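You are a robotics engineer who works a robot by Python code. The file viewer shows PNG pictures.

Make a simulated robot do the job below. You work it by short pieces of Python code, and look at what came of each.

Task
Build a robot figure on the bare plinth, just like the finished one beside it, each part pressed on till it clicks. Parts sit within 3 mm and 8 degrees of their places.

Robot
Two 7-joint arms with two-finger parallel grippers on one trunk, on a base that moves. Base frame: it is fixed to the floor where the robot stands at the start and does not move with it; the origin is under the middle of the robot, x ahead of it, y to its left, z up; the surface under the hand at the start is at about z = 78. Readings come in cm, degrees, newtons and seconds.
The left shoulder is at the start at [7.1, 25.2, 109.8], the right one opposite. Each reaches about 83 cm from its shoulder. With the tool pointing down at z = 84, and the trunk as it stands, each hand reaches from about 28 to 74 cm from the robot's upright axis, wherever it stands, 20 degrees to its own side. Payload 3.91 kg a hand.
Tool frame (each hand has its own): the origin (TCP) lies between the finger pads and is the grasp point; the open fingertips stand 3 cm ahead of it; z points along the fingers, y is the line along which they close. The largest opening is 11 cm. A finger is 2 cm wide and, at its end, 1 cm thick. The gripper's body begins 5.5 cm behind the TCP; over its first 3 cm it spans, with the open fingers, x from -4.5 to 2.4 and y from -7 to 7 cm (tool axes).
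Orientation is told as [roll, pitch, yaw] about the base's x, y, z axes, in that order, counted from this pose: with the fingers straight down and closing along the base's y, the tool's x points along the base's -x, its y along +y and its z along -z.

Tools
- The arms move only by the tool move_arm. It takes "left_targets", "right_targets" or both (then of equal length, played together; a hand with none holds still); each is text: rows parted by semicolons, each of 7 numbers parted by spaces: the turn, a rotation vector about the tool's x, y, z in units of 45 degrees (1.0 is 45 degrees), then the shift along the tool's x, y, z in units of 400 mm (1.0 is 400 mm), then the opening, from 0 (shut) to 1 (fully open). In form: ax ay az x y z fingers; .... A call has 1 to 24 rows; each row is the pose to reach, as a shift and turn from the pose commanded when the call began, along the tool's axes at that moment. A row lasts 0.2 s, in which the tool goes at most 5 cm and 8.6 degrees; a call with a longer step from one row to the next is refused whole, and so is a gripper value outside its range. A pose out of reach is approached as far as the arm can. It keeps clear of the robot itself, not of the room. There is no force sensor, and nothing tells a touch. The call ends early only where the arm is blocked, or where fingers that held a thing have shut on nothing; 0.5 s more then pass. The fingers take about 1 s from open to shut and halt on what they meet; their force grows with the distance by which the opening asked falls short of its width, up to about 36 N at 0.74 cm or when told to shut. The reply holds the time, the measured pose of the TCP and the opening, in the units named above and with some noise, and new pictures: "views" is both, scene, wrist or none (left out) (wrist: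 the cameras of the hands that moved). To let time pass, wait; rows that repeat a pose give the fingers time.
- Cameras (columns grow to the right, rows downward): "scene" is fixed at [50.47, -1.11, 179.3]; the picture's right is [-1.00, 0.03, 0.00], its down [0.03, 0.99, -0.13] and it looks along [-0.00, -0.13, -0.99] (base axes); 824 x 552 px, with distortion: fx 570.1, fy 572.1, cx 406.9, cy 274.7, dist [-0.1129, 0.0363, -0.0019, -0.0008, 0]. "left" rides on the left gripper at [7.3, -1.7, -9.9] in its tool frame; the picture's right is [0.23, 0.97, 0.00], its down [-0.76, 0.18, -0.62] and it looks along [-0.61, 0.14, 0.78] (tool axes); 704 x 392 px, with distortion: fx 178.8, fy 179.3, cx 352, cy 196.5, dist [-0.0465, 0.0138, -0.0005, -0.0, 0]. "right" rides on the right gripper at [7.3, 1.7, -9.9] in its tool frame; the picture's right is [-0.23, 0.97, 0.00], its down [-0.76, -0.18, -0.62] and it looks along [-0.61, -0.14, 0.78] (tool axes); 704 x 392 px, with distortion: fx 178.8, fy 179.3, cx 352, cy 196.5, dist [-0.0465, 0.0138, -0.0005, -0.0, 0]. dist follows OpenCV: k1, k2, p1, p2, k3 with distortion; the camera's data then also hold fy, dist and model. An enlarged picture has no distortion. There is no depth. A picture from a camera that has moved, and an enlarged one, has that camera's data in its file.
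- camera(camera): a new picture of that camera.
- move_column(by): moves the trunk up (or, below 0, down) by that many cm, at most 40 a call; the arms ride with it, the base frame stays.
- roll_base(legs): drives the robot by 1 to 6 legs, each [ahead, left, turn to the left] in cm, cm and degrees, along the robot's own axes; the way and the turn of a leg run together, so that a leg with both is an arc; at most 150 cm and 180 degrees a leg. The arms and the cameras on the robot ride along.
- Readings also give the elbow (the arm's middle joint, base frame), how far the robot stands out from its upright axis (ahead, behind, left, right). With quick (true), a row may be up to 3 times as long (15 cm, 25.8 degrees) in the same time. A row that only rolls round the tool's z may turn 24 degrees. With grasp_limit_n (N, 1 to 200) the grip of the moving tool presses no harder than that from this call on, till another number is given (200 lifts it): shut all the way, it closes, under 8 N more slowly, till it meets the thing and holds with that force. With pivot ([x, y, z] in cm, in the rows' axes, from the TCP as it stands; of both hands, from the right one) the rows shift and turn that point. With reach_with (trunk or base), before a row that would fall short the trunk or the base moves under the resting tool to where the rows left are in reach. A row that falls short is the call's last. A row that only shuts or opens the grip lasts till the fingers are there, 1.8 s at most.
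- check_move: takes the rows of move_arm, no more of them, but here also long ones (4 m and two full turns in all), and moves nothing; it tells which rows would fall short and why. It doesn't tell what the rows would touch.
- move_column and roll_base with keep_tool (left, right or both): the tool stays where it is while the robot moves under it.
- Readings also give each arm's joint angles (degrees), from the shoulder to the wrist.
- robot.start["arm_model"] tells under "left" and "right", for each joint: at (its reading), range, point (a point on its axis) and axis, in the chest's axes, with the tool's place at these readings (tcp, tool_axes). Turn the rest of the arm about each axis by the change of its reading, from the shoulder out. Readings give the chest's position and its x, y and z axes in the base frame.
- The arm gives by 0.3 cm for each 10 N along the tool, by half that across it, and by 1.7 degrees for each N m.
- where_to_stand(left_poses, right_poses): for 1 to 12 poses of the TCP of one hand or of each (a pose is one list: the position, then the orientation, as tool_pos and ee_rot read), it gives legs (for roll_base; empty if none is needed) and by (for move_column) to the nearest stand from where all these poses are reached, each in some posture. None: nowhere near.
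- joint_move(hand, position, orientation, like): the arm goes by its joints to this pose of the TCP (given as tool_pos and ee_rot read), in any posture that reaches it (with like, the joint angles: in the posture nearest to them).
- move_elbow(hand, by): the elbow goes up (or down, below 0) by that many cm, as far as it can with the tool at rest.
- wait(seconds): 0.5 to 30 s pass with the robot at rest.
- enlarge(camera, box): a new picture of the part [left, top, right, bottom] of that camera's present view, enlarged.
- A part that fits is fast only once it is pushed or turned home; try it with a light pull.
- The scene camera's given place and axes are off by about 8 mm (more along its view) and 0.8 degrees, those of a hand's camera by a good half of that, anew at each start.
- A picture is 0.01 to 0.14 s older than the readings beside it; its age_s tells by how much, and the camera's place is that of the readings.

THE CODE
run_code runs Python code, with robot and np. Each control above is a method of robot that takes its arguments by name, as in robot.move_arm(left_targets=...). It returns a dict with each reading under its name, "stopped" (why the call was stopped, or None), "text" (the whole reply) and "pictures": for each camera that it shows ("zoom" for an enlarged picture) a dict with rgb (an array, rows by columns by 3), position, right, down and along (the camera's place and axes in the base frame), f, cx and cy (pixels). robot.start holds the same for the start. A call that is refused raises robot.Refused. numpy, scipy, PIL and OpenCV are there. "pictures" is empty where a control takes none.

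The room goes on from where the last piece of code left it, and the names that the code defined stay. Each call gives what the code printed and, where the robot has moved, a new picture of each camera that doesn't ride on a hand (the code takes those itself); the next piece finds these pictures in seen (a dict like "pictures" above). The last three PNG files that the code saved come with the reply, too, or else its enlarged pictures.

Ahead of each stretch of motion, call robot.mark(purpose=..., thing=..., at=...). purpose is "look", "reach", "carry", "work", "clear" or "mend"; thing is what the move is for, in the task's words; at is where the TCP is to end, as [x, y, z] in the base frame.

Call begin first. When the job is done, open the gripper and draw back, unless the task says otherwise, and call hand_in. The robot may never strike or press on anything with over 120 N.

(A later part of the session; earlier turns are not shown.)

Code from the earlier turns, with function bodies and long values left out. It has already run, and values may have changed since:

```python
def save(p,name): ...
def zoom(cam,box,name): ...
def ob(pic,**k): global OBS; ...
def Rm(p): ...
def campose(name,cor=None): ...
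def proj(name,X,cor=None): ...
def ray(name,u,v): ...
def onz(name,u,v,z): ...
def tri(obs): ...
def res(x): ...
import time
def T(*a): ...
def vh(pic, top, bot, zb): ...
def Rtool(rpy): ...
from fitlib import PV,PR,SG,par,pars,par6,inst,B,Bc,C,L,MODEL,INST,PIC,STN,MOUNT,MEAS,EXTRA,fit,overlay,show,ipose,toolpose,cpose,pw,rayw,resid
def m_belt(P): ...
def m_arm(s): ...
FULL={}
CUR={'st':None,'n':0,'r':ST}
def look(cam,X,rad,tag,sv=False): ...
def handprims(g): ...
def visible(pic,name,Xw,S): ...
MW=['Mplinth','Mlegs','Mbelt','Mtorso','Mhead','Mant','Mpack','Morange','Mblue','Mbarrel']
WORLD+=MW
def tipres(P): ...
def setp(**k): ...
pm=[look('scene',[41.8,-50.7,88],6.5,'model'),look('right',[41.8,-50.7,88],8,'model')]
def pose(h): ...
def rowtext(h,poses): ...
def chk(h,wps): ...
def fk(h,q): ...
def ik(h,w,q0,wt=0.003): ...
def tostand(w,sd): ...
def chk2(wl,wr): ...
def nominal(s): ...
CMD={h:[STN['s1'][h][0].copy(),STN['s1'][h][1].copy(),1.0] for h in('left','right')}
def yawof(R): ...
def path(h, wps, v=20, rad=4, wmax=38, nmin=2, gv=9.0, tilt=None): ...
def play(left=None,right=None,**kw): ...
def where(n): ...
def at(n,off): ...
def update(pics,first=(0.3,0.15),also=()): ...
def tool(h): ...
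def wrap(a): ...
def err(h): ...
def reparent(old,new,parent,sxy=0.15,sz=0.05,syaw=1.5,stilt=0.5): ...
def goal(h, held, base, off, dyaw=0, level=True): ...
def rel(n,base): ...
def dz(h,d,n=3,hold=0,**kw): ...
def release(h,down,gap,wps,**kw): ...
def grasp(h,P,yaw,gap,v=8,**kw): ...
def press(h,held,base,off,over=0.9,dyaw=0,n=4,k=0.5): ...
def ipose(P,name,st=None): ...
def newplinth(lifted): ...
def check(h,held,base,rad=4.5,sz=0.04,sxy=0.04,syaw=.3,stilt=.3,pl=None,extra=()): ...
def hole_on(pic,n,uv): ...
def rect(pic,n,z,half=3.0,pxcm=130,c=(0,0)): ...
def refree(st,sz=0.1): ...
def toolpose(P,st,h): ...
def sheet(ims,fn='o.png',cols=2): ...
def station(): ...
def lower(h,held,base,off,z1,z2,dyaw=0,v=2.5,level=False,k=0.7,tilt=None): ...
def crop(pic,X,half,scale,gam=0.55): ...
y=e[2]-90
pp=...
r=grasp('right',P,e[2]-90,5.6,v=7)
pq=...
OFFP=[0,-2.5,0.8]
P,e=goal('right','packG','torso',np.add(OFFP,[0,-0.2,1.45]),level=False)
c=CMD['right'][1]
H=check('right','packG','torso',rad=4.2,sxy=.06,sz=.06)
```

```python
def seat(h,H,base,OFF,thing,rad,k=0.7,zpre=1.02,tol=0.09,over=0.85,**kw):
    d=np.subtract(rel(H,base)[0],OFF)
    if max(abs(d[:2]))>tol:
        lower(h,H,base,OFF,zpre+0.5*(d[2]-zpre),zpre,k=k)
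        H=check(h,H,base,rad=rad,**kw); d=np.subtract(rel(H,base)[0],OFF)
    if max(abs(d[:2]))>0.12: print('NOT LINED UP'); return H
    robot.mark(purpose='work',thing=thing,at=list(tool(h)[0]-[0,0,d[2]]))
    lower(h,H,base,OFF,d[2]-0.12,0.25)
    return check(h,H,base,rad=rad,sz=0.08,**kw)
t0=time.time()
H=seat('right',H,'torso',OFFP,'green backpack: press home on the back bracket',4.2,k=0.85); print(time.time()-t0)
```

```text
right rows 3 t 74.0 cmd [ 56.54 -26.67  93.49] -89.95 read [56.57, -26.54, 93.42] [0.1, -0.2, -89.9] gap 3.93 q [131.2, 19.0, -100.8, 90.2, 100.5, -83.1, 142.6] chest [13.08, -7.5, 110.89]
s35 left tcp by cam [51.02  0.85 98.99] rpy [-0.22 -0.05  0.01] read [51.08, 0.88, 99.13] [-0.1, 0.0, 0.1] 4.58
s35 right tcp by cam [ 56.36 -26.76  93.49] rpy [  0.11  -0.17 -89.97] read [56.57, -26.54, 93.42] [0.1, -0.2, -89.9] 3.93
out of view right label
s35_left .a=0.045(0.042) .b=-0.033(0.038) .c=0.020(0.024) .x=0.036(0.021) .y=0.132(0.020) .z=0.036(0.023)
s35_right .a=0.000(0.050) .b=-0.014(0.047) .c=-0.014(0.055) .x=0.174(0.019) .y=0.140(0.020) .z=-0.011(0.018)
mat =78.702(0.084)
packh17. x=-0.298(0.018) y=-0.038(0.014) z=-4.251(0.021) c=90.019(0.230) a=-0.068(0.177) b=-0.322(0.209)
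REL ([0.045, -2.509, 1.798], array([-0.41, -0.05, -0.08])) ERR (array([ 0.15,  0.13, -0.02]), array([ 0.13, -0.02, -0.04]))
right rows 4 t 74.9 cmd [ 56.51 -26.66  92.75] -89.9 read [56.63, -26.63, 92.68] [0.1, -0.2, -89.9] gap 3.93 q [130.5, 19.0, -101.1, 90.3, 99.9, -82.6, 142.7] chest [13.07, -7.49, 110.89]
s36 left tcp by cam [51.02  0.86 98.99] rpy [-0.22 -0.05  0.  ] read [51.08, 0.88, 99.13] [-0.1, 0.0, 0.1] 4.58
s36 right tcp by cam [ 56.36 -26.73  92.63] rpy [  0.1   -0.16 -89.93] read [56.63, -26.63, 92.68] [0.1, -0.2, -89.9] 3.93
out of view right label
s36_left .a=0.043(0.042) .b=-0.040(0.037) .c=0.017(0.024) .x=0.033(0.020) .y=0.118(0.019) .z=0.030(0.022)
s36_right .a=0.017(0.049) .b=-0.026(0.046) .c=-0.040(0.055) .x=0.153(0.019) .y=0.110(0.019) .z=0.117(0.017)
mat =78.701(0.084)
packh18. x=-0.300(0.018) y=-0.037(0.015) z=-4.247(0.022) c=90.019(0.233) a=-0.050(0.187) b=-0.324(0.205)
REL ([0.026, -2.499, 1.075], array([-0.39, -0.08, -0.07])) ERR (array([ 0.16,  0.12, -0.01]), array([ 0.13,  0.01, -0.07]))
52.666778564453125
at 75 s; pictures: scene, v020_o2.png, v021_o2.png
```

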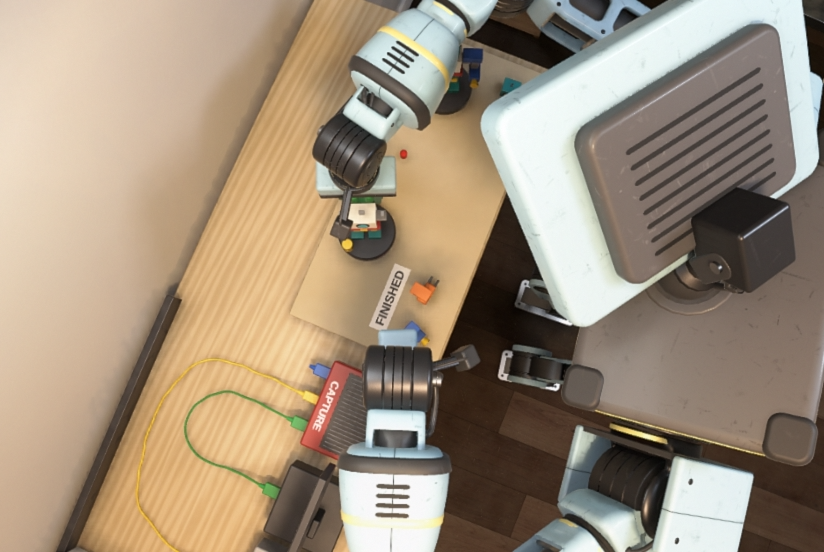

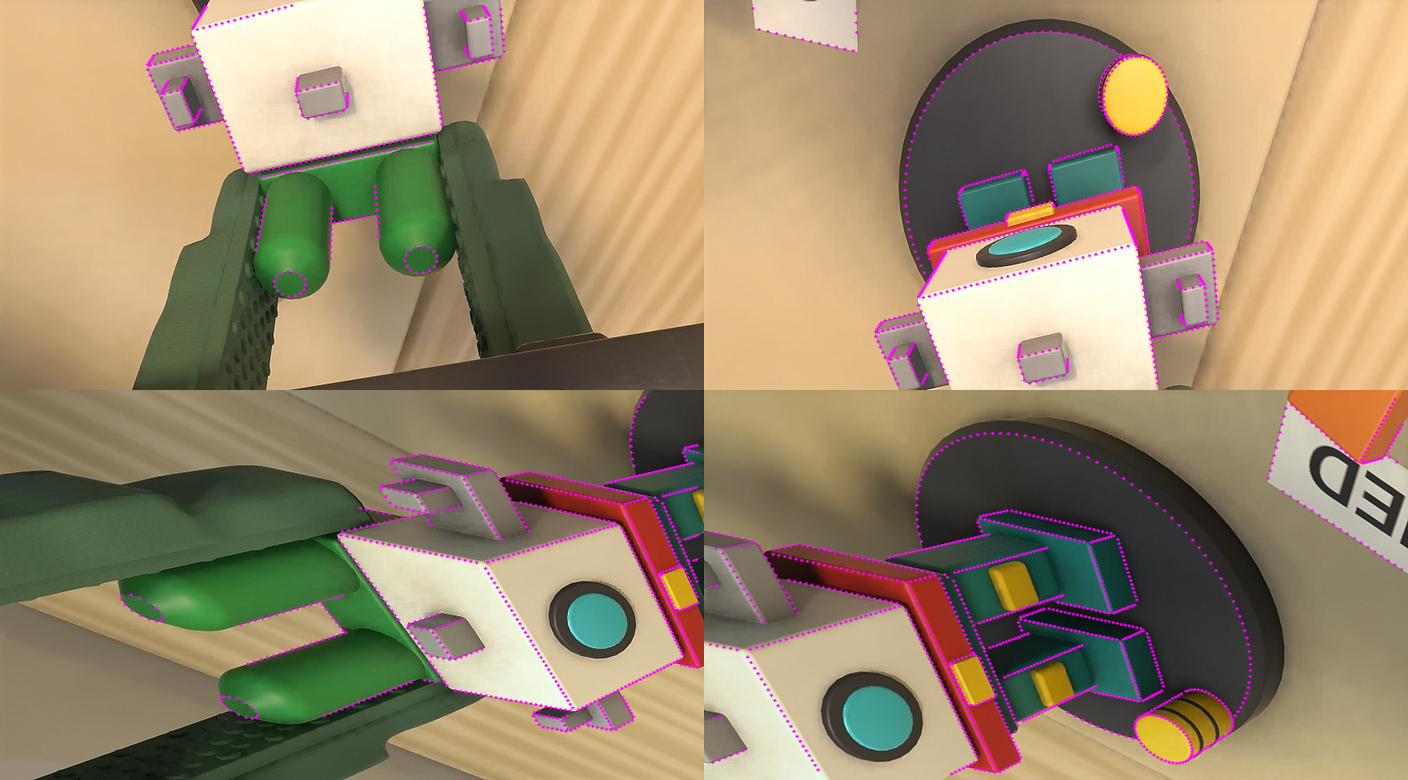

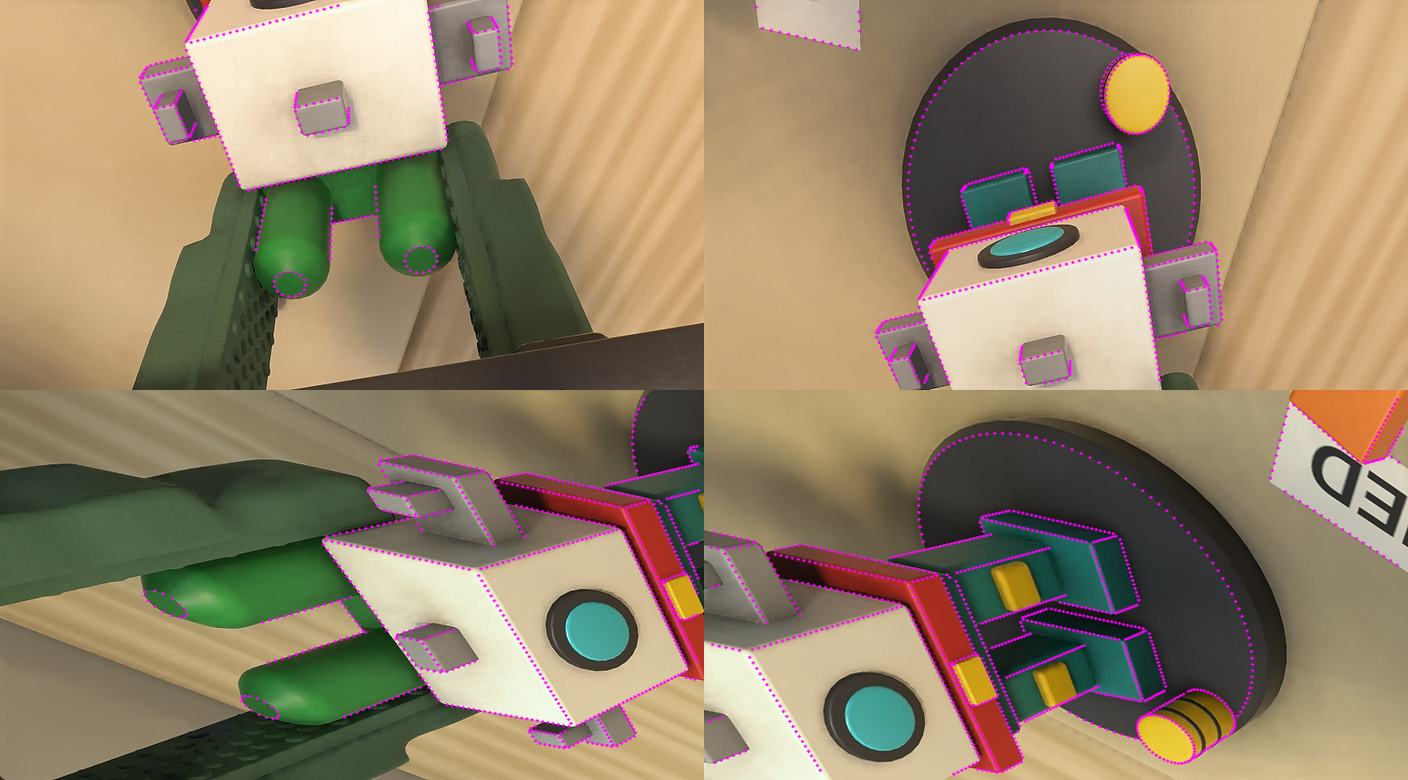

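```python
press('right',H,'torso',OFFP,over=0.62,n=3)
H=check('right',H,'torso',rad=4.2,sz=0.08,pl='lift')
```

```text
right rows 3 t 75.7 cmd [ 56.5  -26.66  91.85] -89.9 read [56.53, -26.65, 92.43] [0.3, 0.1, -89.9] gap 3.93 q [130.0, 19.2, -101.0, 90.3, 99.6, -82.2, 142.6] chest [13.02, -7.49, 110.87]
s37 left tcp by cam [51.01  1.09 99.03] rpy [-0.1  -0.17  0.02] read [50.95, 0.96, 99.16] [-0.1, -0.1, 0.1] 4.58
s37 right tcp by cam [ 56.42 -26.64  92.56] rpy [  0.19   0.25 -89.93] read [56.53, -26.65, 92.43] [0.3, 0.1, -89.9] 3.93
out of view right label
s37_left .a=-0.046(0.051) .b=0.026(0.050) .c=-0.013(0.042) .x=-0.038(0.023) .y=-0.100(0.022) .z=0.057(0.027)
s37_right .a=-0.036(0.062) .b=-0.045(0.059) .c=-0.010(0.065) .x=0.058(0.024) .y=-0.007(0.025) .z=-0.060(0.026)
mat =78.701(0.084)
packh19. x=-0.297(0.018) y=-0.038(0.015) z=-4.254(0.022) c=90.004(0.236) a=-0.034(0.191) b=-0.315(0.203)
plinth_s37. x=56.604(0.032) y=-23.738(0.032) z=0.010(0.023) c=0.496(0.151) a=0.163(0.068) b=0.021(0.061)
REL ([0.006, -2.492, 0.826], array([-0.21, -0.2 , -0.1 ])) ERR (array([0.14, 0.1 , 0.65]), array([ 0.23,  0.36, -0.04]))
at 76 s; pictures: scene, v022_o2.png
```

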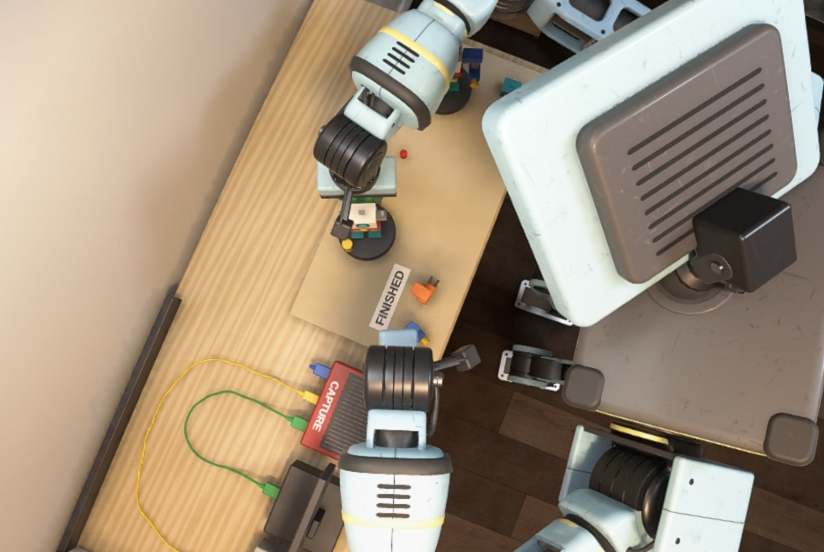

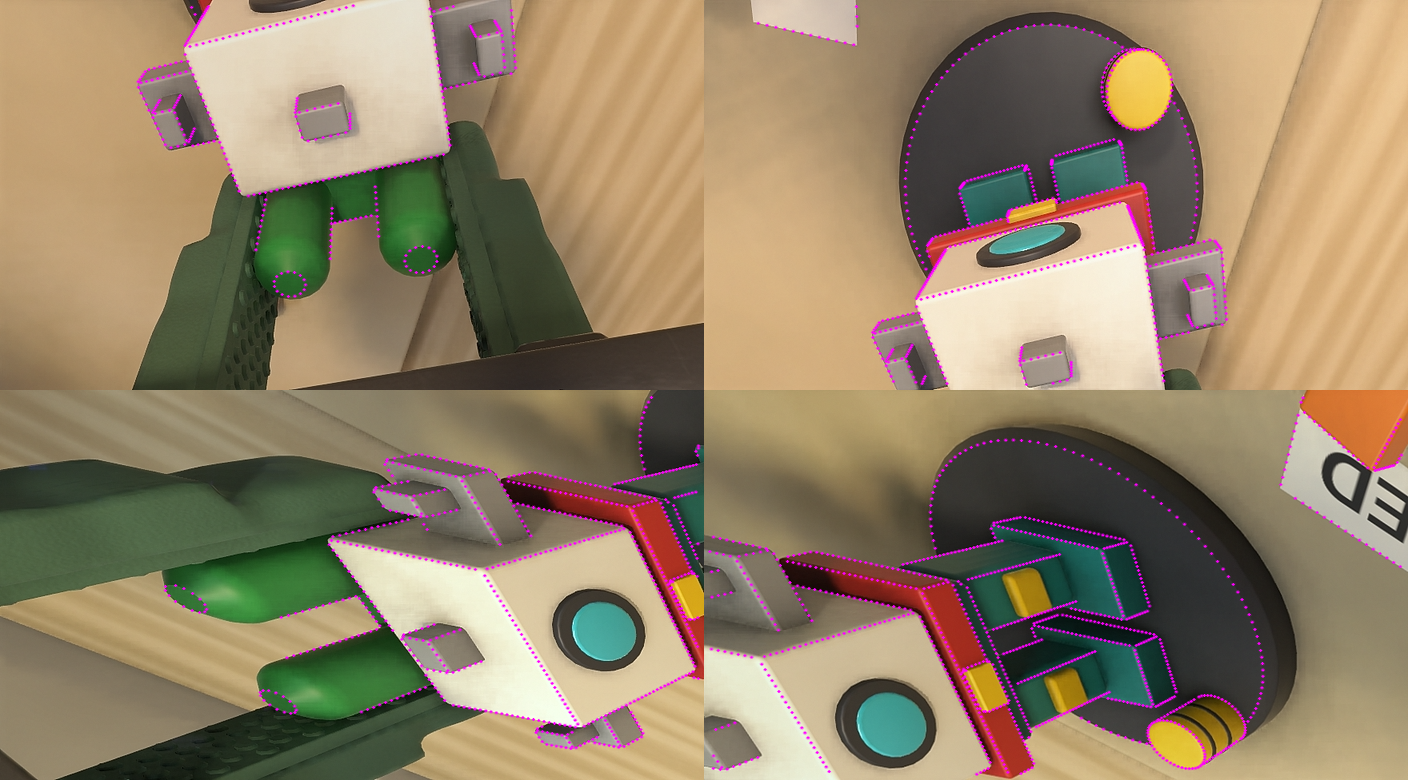

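```python
robot.mark(purpose='work',thing='green backpack: check with a light pull',at=list(tool('right')[0]))
dz('right',0.65+0.22,3)
H=check('right',H,'torso',rad=4.2,pl='lift')
a=look('left',tool('right')[0]+[0,0,9],13,'rhand')
sheet([PIC[a]['p']['rgb'],FULL['left']['rgb']])
```

```text
right rows 3 t 76.6 cmd [ 56.5  -26.66  92.72] -89.9 read [56.45, -26.62, 92.68] [0.1, -0.2, -89.9] gap 3.93 q [130.2, 19.0, -101.0, 90.4, 99.5, -82.7, 142.9] chest [13.01, -7.47, 110.76]
s38 left tcp by cam [51.  1. 99.] rpy [-0.13 -0.11  0.08] read [51.19, 0.96, 99.24] [-0.1, 0.0, 0.1] 4.58
s38 right tcp by cam [ 56.39 -26.74  92.63] rpy [  0.21  -0.28 -89.96] read [56.45, -26.62, 92.68] [0.1, -0.2, -89.9] 3.93
out of view right label
s38_left .a=-0.023(0.051) .b=-0.014(0.050) .c=-0.037(0.042) .x=0.042(0.023) .y=-0.020(0.022) .z=0.031(0.027)
s38_right .a=0.039(0.061) .b=0.044(0.058) .c=0.006(0.065) .x=0.074(0.024) .y=0.115(0.024) .z=-0.039(0.025)
mat =78.701(0.084)
packh20. x=-0.302(0.017) y=-0.035(0.015) z=-4.251(0.020) c=90.003(0.233) a=-0.039(0.190) b=-0.318(0.201)
plinth_s38. x=56.599(0.031) y=-23.858(0.031) z=0.058(0.022) c=0.474(0.147) a=-0.536(0.067) b=-0.013(0.061)
REL ([0.006, -2.491, 0.834], array([ 0.05, -0.1 , -0.1 ])) ERR (array([ 0.13,  0.13, -0.14]), array([ 0.17, -0.09, -0.05]))
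out of view left rhand
Traceback (most recent call last):
  File "code58", line 6, in <module>
    sheet([PIC[a]['p']['rgb'],FULL['left']['rgb']])
           ~~~^^^
KeyError: None
at 77 s; pictures: scene, v023_o2.png
```

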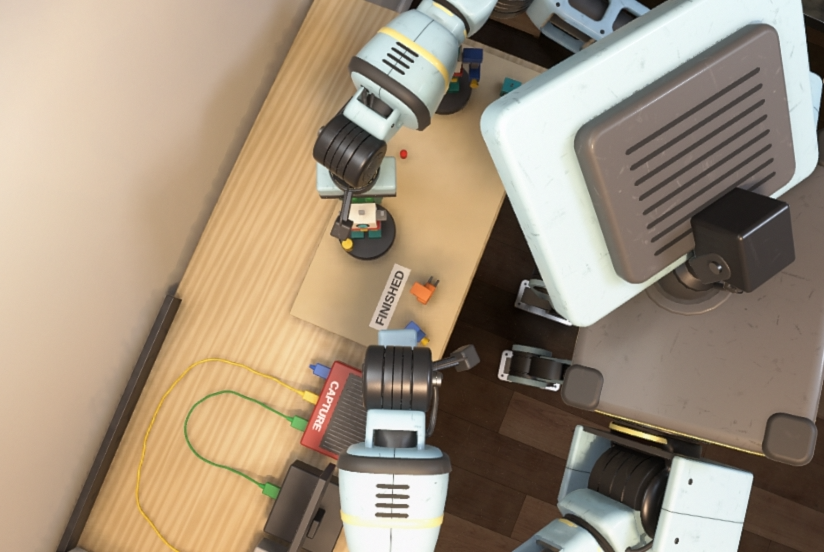

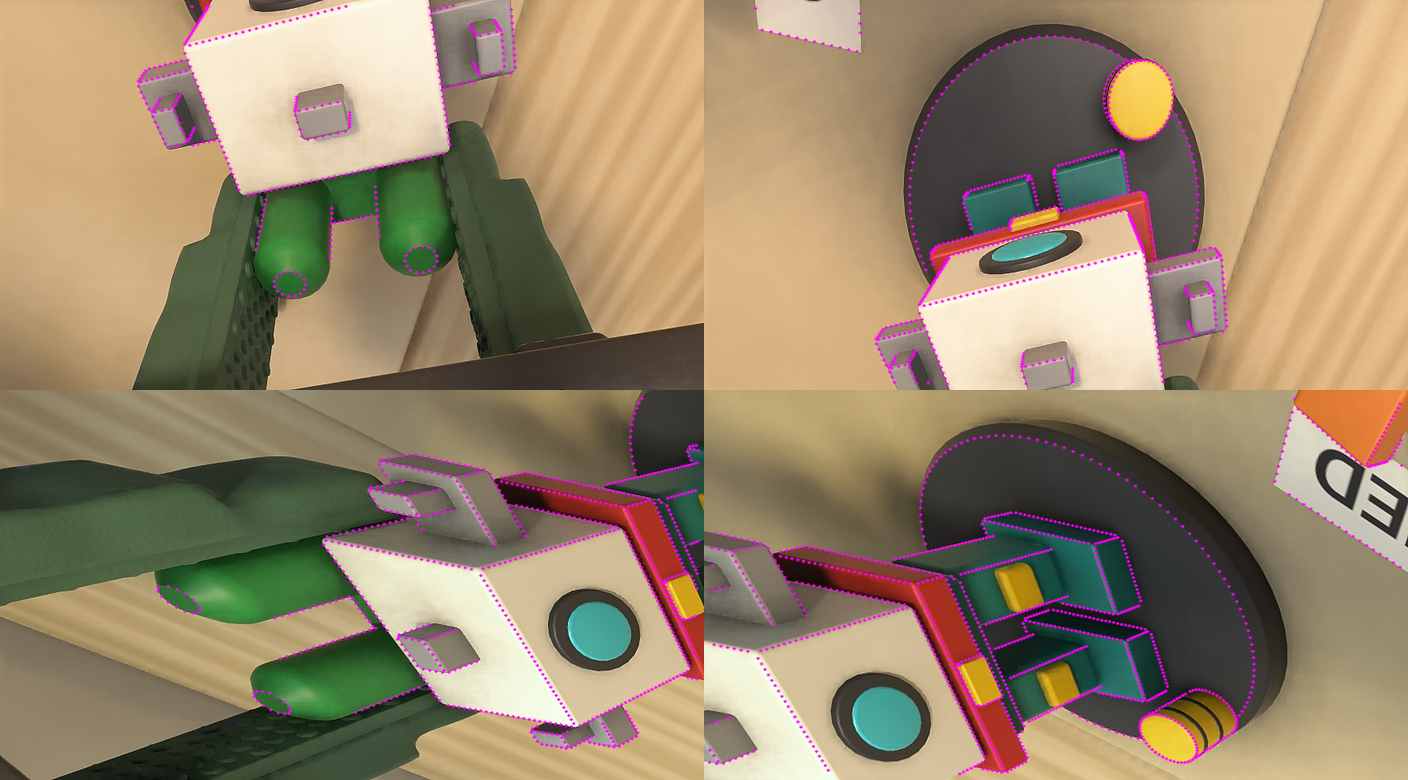

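```python
Rt,tt=toolpose(PV,'s19','right')
for (u,v),z in [((174,215),-11.5),((527,205),-11.5),((529,340),-11.5),((178,350),-11.5),((184,402),-5.5),((520,394),-5.5)]:
    t,d=rayw('s19_s_hand',u,v); t=(t-tt)@Rt; d=d@Rt; print(t+d*(z-t[2])/d[2], t+d*(2.4-t[0])/d[0])
fit(pm,lambda k:k.startswith('Mplinth'),rngs=(0.2,0.1),only=MW)
for k in list(MEAS):
    if k[0] in pm: MEAS.pop(k)
t,e=where('head0'); print(t,e)
Ro,to=ipose(PV,'Mblue',CUR['st']); pts=np.array([[x,y,z] for x in(-1.7,) for y in np.linspace(-1,1,9) for z in(4.2,5.6)])@Ro.T+to
print(pts[[0,1,-2,-1]])
for off in(0,-0.3):
    P=at('head0',[0,off,1.0+3]); Rt=Rtool([0,0,e[2]-90]); print(off,((pts-P)@Rt)[::4])
chk('right',[(56.5,-27,98,-90),(35,-38,97,-105),(29.4,-49.9,96,-109.7),(29.4,-49.9,82.7,-109.7),(29.4,-49.9,90,-109.7),(35,-38,97,-105),(56.6,-23.8,99,-90),(56.6,-23.8,94.5,-90)])
```

```text
[ -1.23   5.41 -11.5 ] [  2.4    5.04 -18.69]
[ -1.28  -5.53 -11.5 ] [  2.4   -4.93 -18.78]
[  3.12  -5.44 -11.5 ] [ 2.4  -5.57 -9.9 ]
[  3.17   5.36 -11.5 ] [ 2.4   5.45 -9.79]
[ 2.27  5.49 -5.5 ] [ 2.4   5.48 -5.8 ]
[ 2.28 -5.57 -5.5 ] [ 2.4  -5.54 -5.79]
[ 29.5 -49.7  78.7] [  0.     0.   -19.59]
[[ 36.01 -51.55  89.89]
 [ 36.01 -51.55  91.29]
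 [ 36.14 -49.55  89.89]
 [ 36.14 -49.55  91.29]]
0 [[ 0.44  6.76 -7.19]
 [ 0.92  6.62 -7.19]
 [ 1.4   6.48 -7.19]
 [ 1.88  6.35 -7.19]
 [ 2.36  6.21 -7.19]]
-0.3 [[ 0.74  6.76 -7.19]
 [ 1.22  6.62 -7.19]
 [ 1.7   6.48 -7.19]
 [ 2.18  6.35 -7.19]
 [ 2.66  6.21 -7.19]]
right every row is in reach
at 77 s; pictures: scene
```

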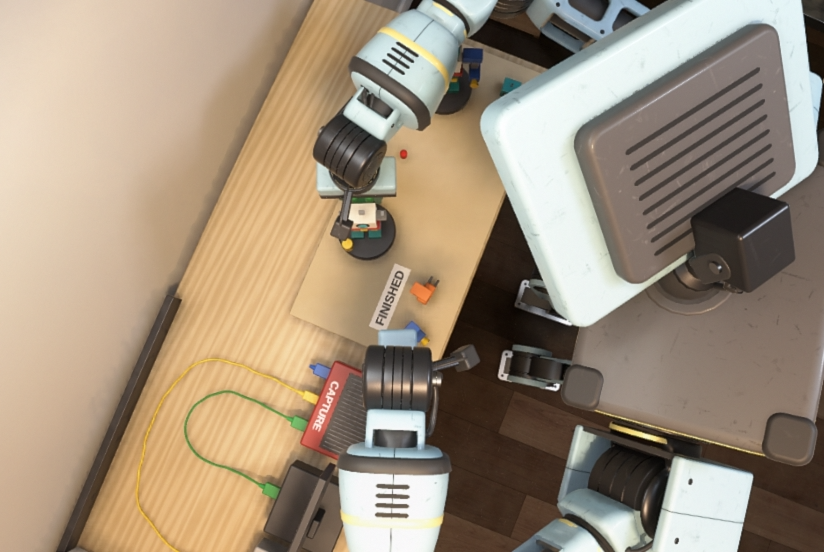

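```python
def handprims(g):
    o=[B(-2.6,2.45,-5.7,5.7,-12,-5.3),B(-5,-2,-2.2,2.2,-12,-5.5)]
    for s in(-1,1):
        for th,z0,z1 in((0.95,0.0,3.05),(1.5,-8,0.7)):
            ya,yb=sorted((s*(g/2+.0),s*(g/2+th+.1))); o.append(B(-1.05,1.05,ya,yb,z0,z1))
    return o
c=CMD['right'][1]; P=at('head0',[-0.4,0,1.05+3]); t,e=where('head0'); y=e[2]-90
robot.mark(purpose='clear',thing='green backpack',at=[c[0],c[1]-.5,97.5])
play(right=release('right',0.22,5.4,[(c[0],c[1]-0.5,97.5,-90,5.6)],v=14))
robot.mark(purpose='reach',thing='head',at=list(P))
play(right=path('right',[(35,-35,98,-100,5.8),(P[0]-1.2,P[1]+1.5,95,y,6),(P[0]-0.2,P[1],P[2]+5.5,y,6),(P[0],P[1],P[2]+3.5,y,6)],rad=[6,3,1],tilt=(0,-.1)))
print(CUR['r']['right_elbow'])
station(); newplinth(False)
inst('pack','pack',0,-2.5,0.82,0,'torso',sxy=0.04,sz=0.06,syaw=1,stilt=.3); WORLD[WORLD.index(H)]='pack'
pp=update([look('right','head0',3.5,'head'),look('left',at('legs',[0,0,7]),8,'fig'),look('scene',at('legs',[0,0,7]),6.5,'fig'),look('right','ant0',3.5,'ant'),look('left','label',6,'label')],also=[CUR['pl'],'pack'])
show(CUR['pl']+'.','torso.','pack.','head0'); print(tool('right'),err('right'))
Rt,tt=toolpose(PV,CUR['st'],'right'); print(((pts-tt)@Rt)[[1,-1]])
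sheet([overlay(n) for n in pp[:3]]+[FULL['right']['rgb']])
```

```text
right rows 6 t 78.5 cmd [ 56.5  -27.16  97.5 ] -90.0 read [56.53, -27.2, 97.52] [0.1, -0.4, -89.8] gap 5.44 q [134.8, 19.5, -98.9, 89.2, 103.8, -86.8, 141.2] chest [13.0, -7.47, 110.72]
right rows 15 t 81.7 cmd [ 29.12 -49.56  86.25] -109.59 read [29.06, -49.4, 86.22] [0.0, -0.3, -109.7] gap 6.04 q [129.0, 85.8, -109.7, 139.0, 82.2, -82.7, 146.5] chest [13.08, -7.46, 110.8]
[2.88, -65.33, 109.49]
s39 left tcp by cam [50.99  1.01 98.99] rpy [-0.13 -0.13  0.08] read [51.18, 0.96, 99.24] [-0.1, -0.1, 0.1] 4.58
s39 right tcp by cam [ 29.07 -49.67  86.18] rpy [   0.09   -0.12 -109.84] read [29.06, -49.4, 86.22] [0.0, -0.3, -109.7] 6.04
out of view right ant
s39_left .a=-0.028(0.049) .b=0.020(0.044) .c=-0.021(0.027) .x=0.047(0.021) .y=-0.024(0.020) .z=0.031(0.024)
s39_right .a=0.018(0.079) .b=-0.000(0.078) .c=0.003(0.077) .x=0.067(0.028) .y=0.167(0.030) .z=-0.035(0.033)
mat =78.699(0.084)
plinth_s39. x=56.601(0.028) y=-23.866(0.028) c=0.404(0.148)
torso. x=0.005(0.005) y=0.012(0.006) z=7.105(0.009) c=-0.340(0.077) a=0.071(0.087) b=0.049(0.055)
pack. x=0.014(0.013) y=-2.507(0.018) z=0.816(0.021) c=-0.012(0.453) a=0.061(0.221) b=-0.079(0.186)
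head0 .x=29.493(0.037) .y=-49.711(0.038) .c=-19.585(0.142)
(array([ 29.3 , -49.42,  86.14]), array([   0.09,   -0.1 , -109.84])) (array([ 0.18,  0.15, -0.11]), array([ 0.09, -0.  , -0.25]))
[[ 0.26  7.05 -5.14]
 [ 2.18  6.48 -5.15]]
at 82 s; pictures: scene, v024_o.png
```

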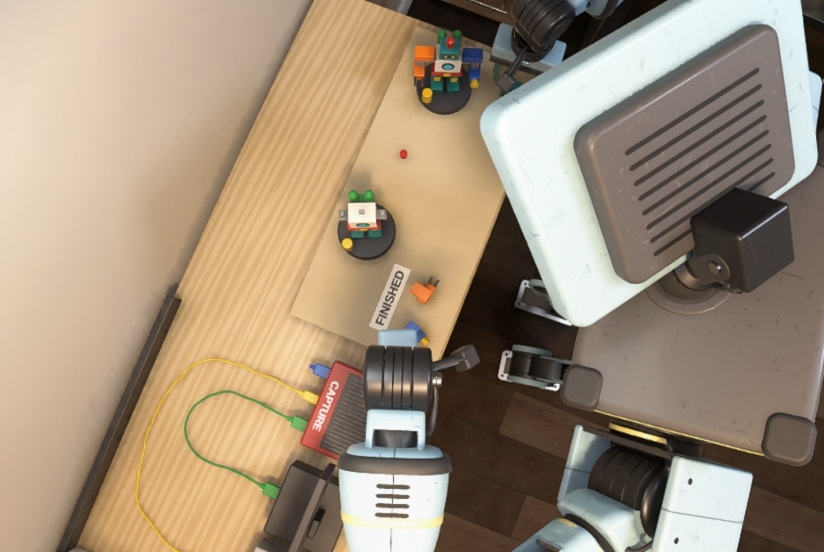

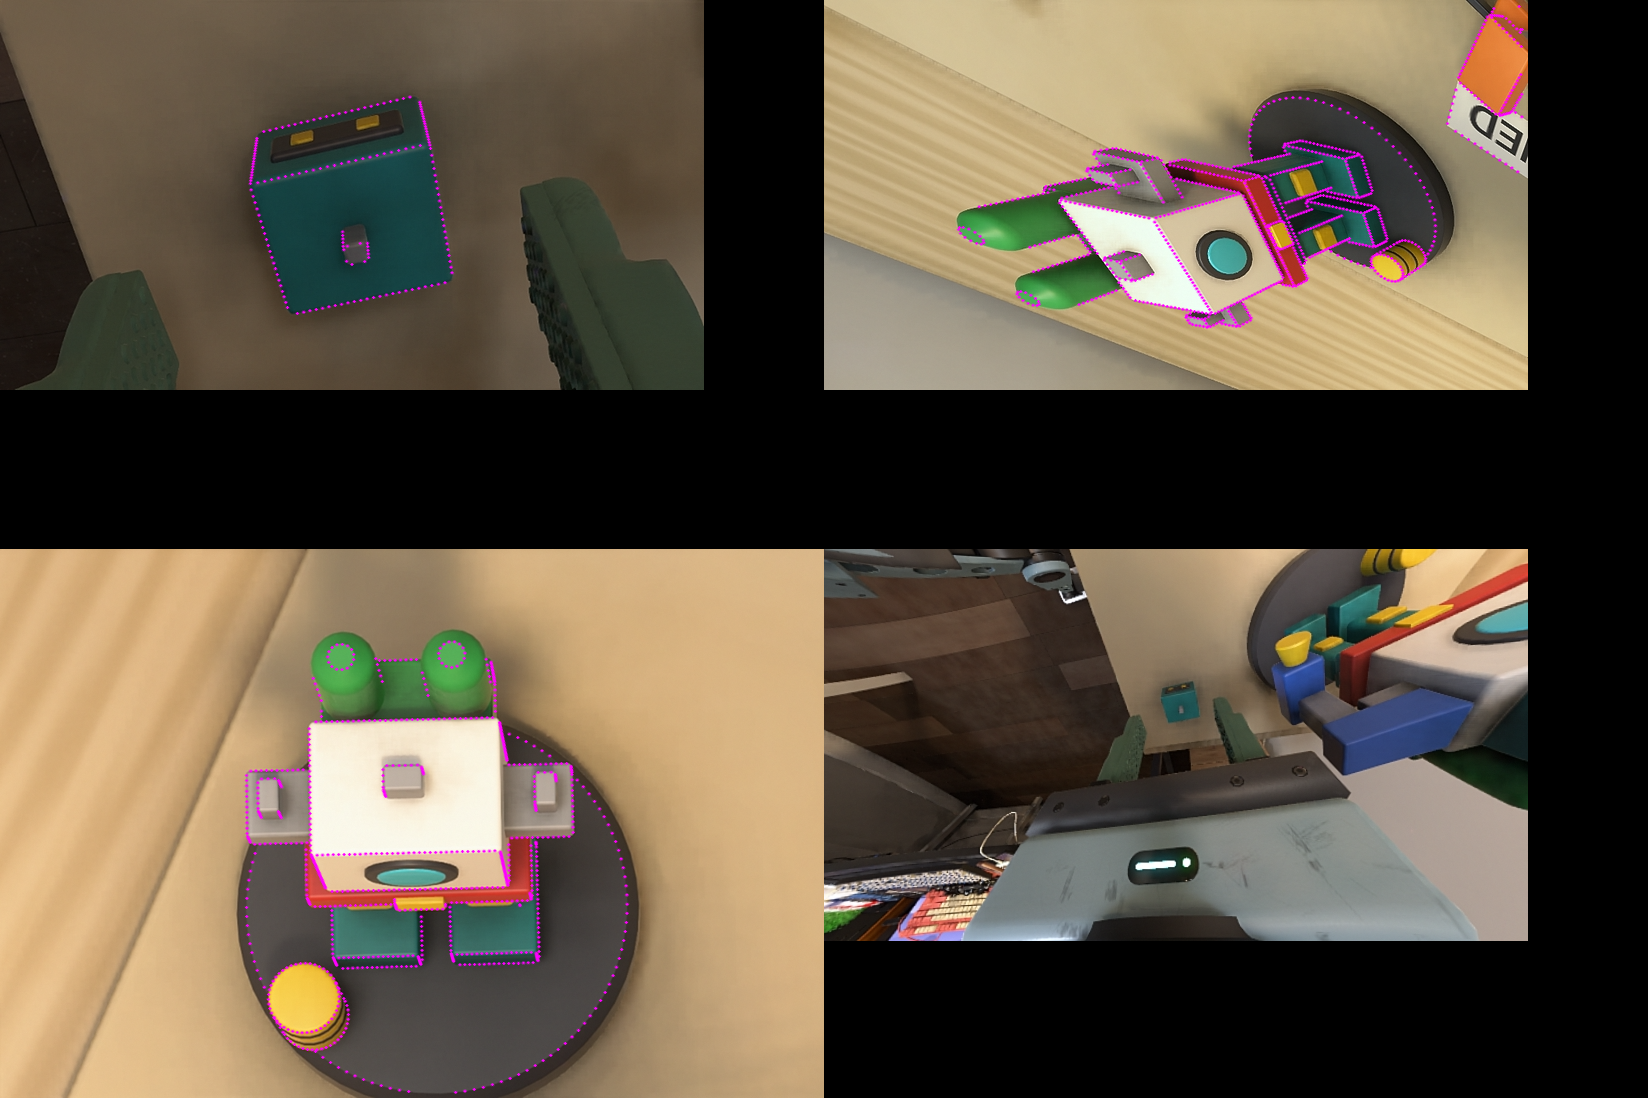

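```python
P=at('head0',[-0.4,0,1.05+3]); t,e=where('head0')
r=grasp('right',P,e[2]-90,5.6,v=6)
station(); reparent('head0','headG','right'); PV['headG.y']=PR['headG.y']=-0.04
pq=update([look('right','headG',3.5,'head')],also=['headG'])
show('headG'); print(where('headG'),err('right'))
a=look('scene',at('Mlegs',[0,0,7]),7,'model')
sheet([overlay(pq[0]),FULL['right']['rgb'],overlay(a)])
```

```text
right rows 8 t 84.2 cmd [ 28.93 -49.73  82.81] -109.46 read [28.96, -49.84, 82.88] [0.0, -0.2, -109.4] gap 3.12 q [124.2, 85.1, -112.1, 137.5, 76.7, -77.9, 146.2] chest [13.08, -7.46, 110.8]
s40 left tcp by cam [50.99  1.01 98.99] rpy [-0.13 -0.12  0.08] read [51.17, 0.96, 99.24] [-0.1, 0.0, 0.1] 4.58
s40 right tcp by cam [ 28.79 -49.86  82.82] rpy [   0.14   -0.11 -109.33] read [28.96, -49.84, 82.88] [0.0, -0.2, -109.4] 3.12
s40_left .a=0.000(0.080) .b=0.000(0.080) .c=0.000(0.080) .x=0.000(0.090) .y=0.000(0.090) .z=0.000(0.060)
s40_right .a=0.000(0.080) .b=0.000(0.080) .c=0.000(0.080) .x=-0.000(0.090) .y=0.000(0.090) .z=0.000(0.060)
mat =78.700(0.084)
headG .x=-0.049(0.023) .y=-0.043(0.018) .z=-4.124(0.032) .c=89.887(0.468) .a=-0.237(0.335) .b=0.074(0.388)
(array([ 28.93, -49.72,  78.69]), array([ -0.04,   0.1 , -19.44])) (array([ 0.02, -0.05,  0.  ]), array([ 0.18, -0.11,  0.13]))
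at 84 s; pictures: scene, v025_o.png
```

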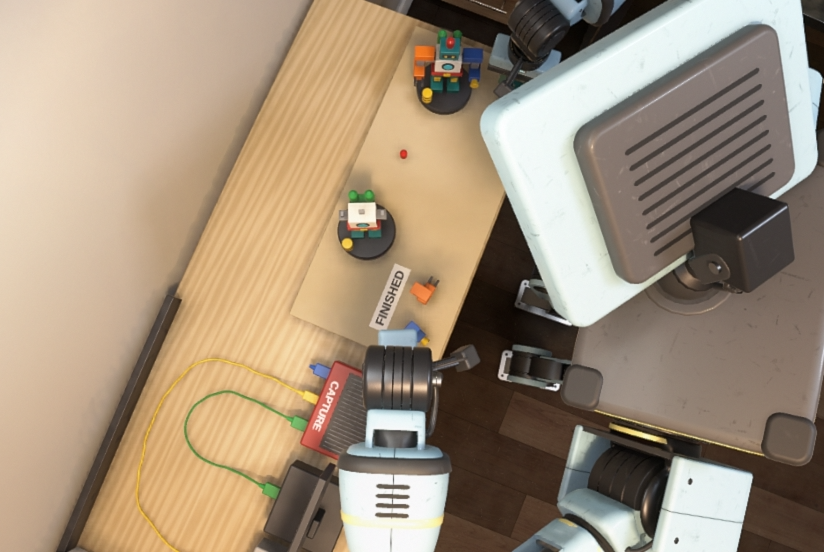

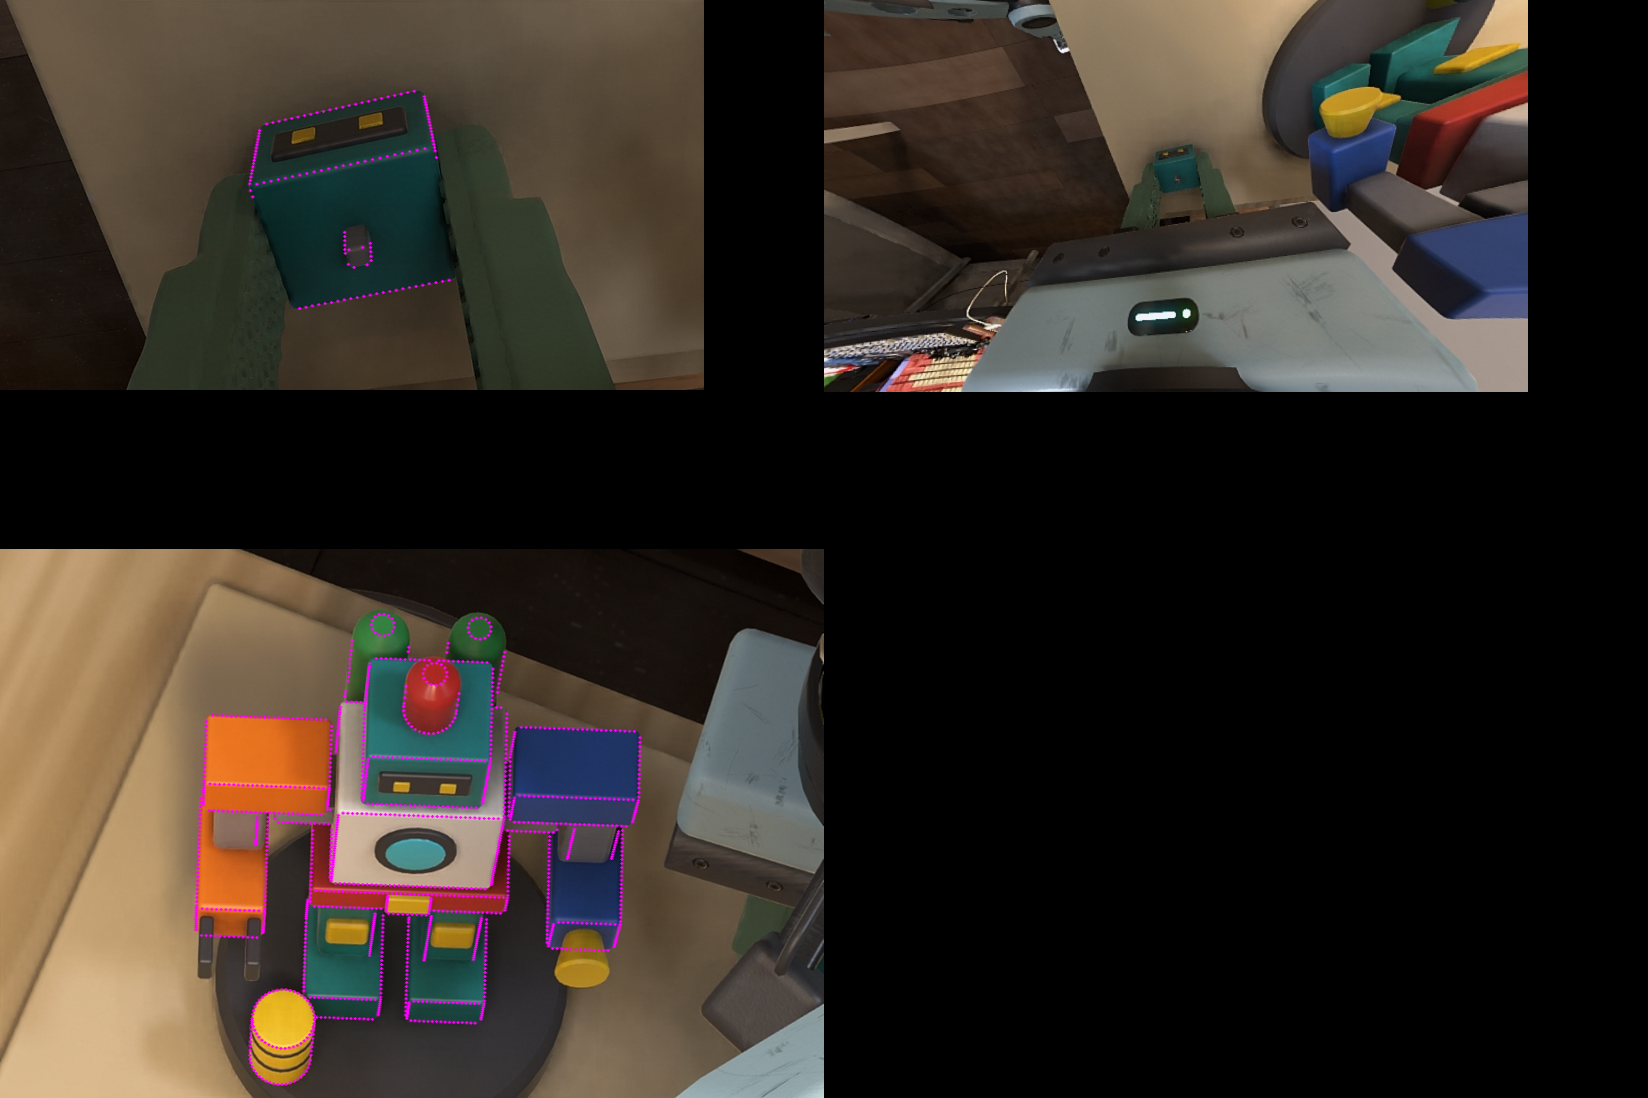

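```python
OFFH=[0,0,3.8]
P,e=goal('right','headG','torso',np.add(OFFH,[0,0,1.35]),level=False); c=CMD['right'][1]; P[:2]-=np.array([0.13,0.11])-err('right')[0][:2]; print(P,e)
robot.mark(purpose='carry',thing='head',at=[P[0],P[1],P[2]-1.35])
play(right=path('right',[(c[0]-0.4,c[1]+.2,c[2]+7,-109.4,0),(34,-35,98,-100,0),(P[0]-5,P[1]-.5,P[2]+2.2,e[2],0),(P[0],P[1],P[2]+2.2,e[2],0),(*P,e[2],0)],v=18,rad=[3,6,3,1.5],tilt=(-.1,0.05)))
H=check('right','headG','torso',rad=4.2,sxy=.06,sz=.06)
```

```text
[ 56.5  -24.01  96.68] [ -0.04   0.   -89.93]
right rows 18 t 88.2 cmd [ 56.5  -24.01  96.68] -89.93 read [56.41, -23.97, 96.6] [-0.2, 0.0, -90.2] gap 3.12 q [134.5, 15.3, -99.3, 88.3, 104.2, -85.3, 144.3] chest [13.08, -7.46, 110.79]
s41 left tcp by cam [50.98  1.01 98.99] rpy [-0.13 -0.12  0.07] read [51.17, 0.96, 99.25] [-0.1, 0.0, 0.1] 4.58
s41 right tcp by cam [ 56.32 -23.98  96.64] rpy [  0.01   0.05 -90.16] read [56.41, -23.97, 96.6] [-0.2, 0.0, -90.2] 3.12
s41_left .a=-0.004(0.043) .b=-0.000(0.037) .c=-0.038(0.024) .x=0.044(0.019) .y=-0.029(0.019) .z=0.044(0.022)
s41_right .a=-0.002(0.046) .b=0.022(0.039) .c=0.023(0.032) .x=0.174(0.018) .y=0.053(0.020) .z=0.016(0.018)
mat =78.700(0.084)
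headh21. x=-0.053(0.014) y=-0.039(0.011) z=-4.125(0.020) c=89.911(0.245) a=-0.196(0.202) b=0.143(0.226)
REL ([0.034, 0.077, 5.11], array([ 0.27,  0.22, -0.36])) ERR (array([ 0.17,  0.17, -0.03]), array([ 0.09, -0.  , -0.2 ]))
at 88 s; pictures: scene, v026_o2.png
```

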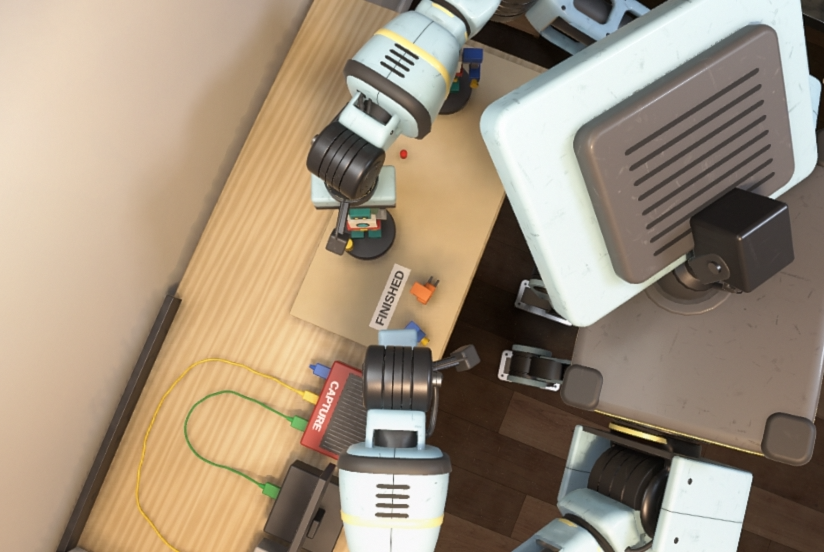

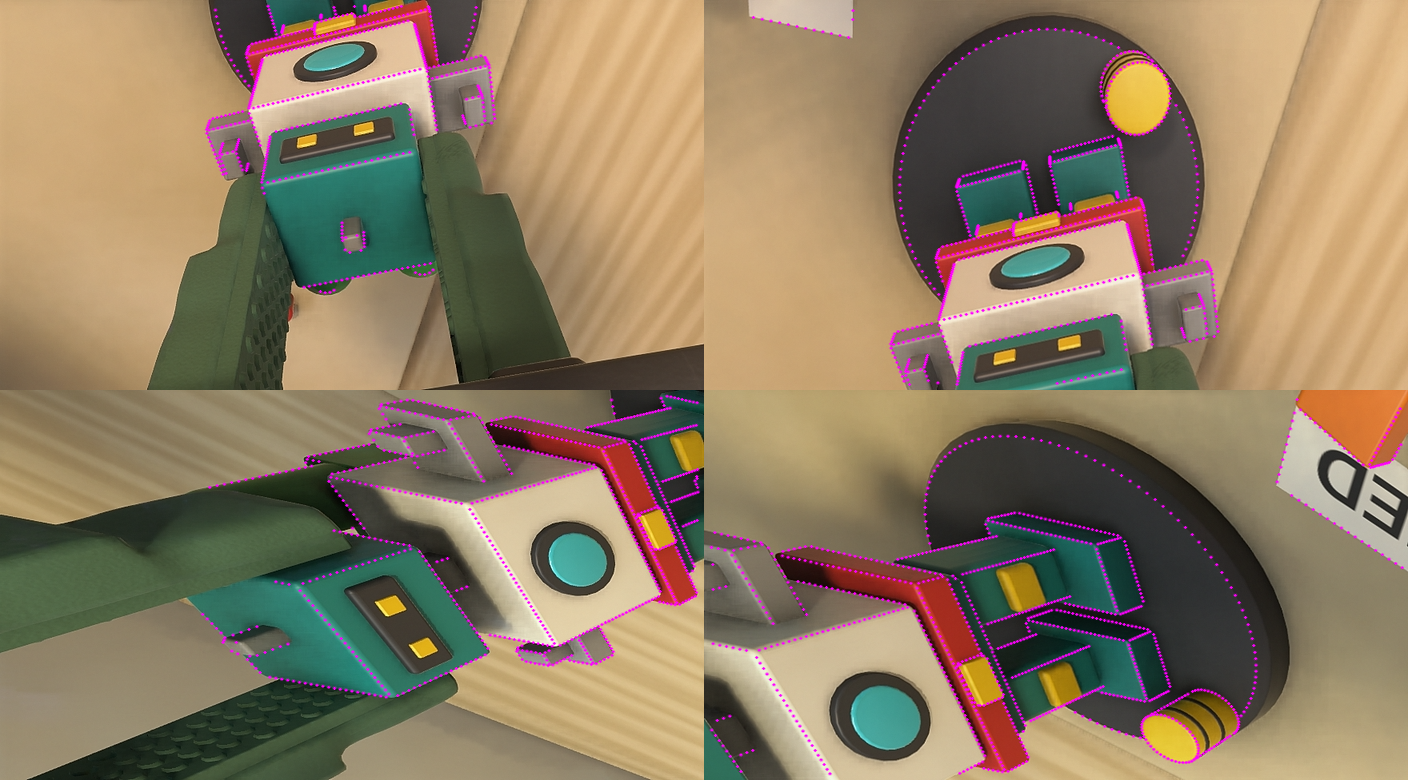

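```python
H=seat('right',H,'torso',OFFH,'head: press home on the torso',4.2)
d=np.subtract(rel(H,'torso')[0],OFFH)
if d[2]<0.55 and max(abs(d[:2]))<0.08:
    press('right',H,'torso',OFFH,over=0.8-max(0,err('right')[0][2]),n=3)
    H=check('right',H,'torso',rad=4.2,sz=0.1)
```

```text
right rows 5 t 89.6 cmd [ 56.47 -24.06  95.62] -89.68 read [56.46, -24.05, 95.66] [0.0, 0.0, -89.6] gap 3.12 q [133.4, 15.6, -99.7, 88.7, 103.2, -84.4, 144.0] chest [13.08, -7.45, 110.79]
s42 left tcp by cam [50.99  1.02 98.99] rpy [-0.14 -0.12  0.08] read [51.17, 0.97, 99.24] [-0.1, 0.0, 0.1] 4.58
s42 right tcp by cam [ 56.49 -24.07  95.67] rpy [  0.     0.15 -89.6 ] read [56.46, -24.05, 95.66] [0.0, 0.0, -89.6] 3.12
s42_left .a=-0.006(0.042) .b=0.033(0.037) .c=-0.035(0.023) .x=0.042(0.019) .y=-0.026(0.019) .z=0.039(0.022)
s42_right .a=-0.041(0.044) .b=0.007(0.038) .c=-0.032(0.032) .x=-0.020(0.018) .y=0.044(0.019) .z=-0.063(0.017)
mat =78.699(0.084)
headh22. x=-0.050(0.013) y=-0.040(0.011) z=-4.134(0.019) c=89.943(0.244) a=-0.156(0.197) b=0.112(0.220)
REL ([0.007, -0.019, 4.048], array([0.3 , 0.17, 0.17])) ERR (array([ 0.17,  0.13, -0.03]), array([0.1 , 0.06, 0.05]))
right rows 3 t 90.4 cmd [ 56.47 -24.05  94.58] -89.68 read [56.52, -23.95, 95.41] [0.2, -0.1, -89.6] gap 3.12 q [133.1, 15.5, -99.7, 88.7, 102.7, -84.3, 144.1] chest [12.92, -7.39, 110.69]
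s43 left tcp by cam [50.84  0.99 99.13] rpy [-0.18 -0.03 -0.06] read [50.94, 0.99, 99.12] [-0.1, -0.1, 0.1] 4.58
s43 right tcp by cam [ 56.31 -24.02  95.38] rpy [  0.18  -0.12 -89.75] read [56.52, -23.95, 95.41] [0.2, -0.1, -89.6] 3.12
s43_left .a=0.052(0.042) .b=-0.101(0.036) .c=0.080(0.023) .x=0.097(0.019) .y=0.018(0.018) .z=-0.027(0.022)
s43_right .a=0.078(0.044) .b=-0.002(0.037) .c=0.045(0.031) .x=0.129(0.017) .y=0.033(0.019) .z=0.003(0.016)
mat =78.700(0.084)
headh23. x=-0.052(0.013) y=-0.039(0.011) z=-4.124(0.019) c=89.971(0.242) a=-0.147(0.195) b=0.128(0.220)
REL ([-0.004, 0.007, 3.832], array([ 0.18, -0.02,  0.12])) ERR (array([0.14, 0.16, 0.8 ]), array([ 0.28, -0.1 , -0.02]))
at 90 s; pictures: scene, v027_o2.png, v028_o2.png
```

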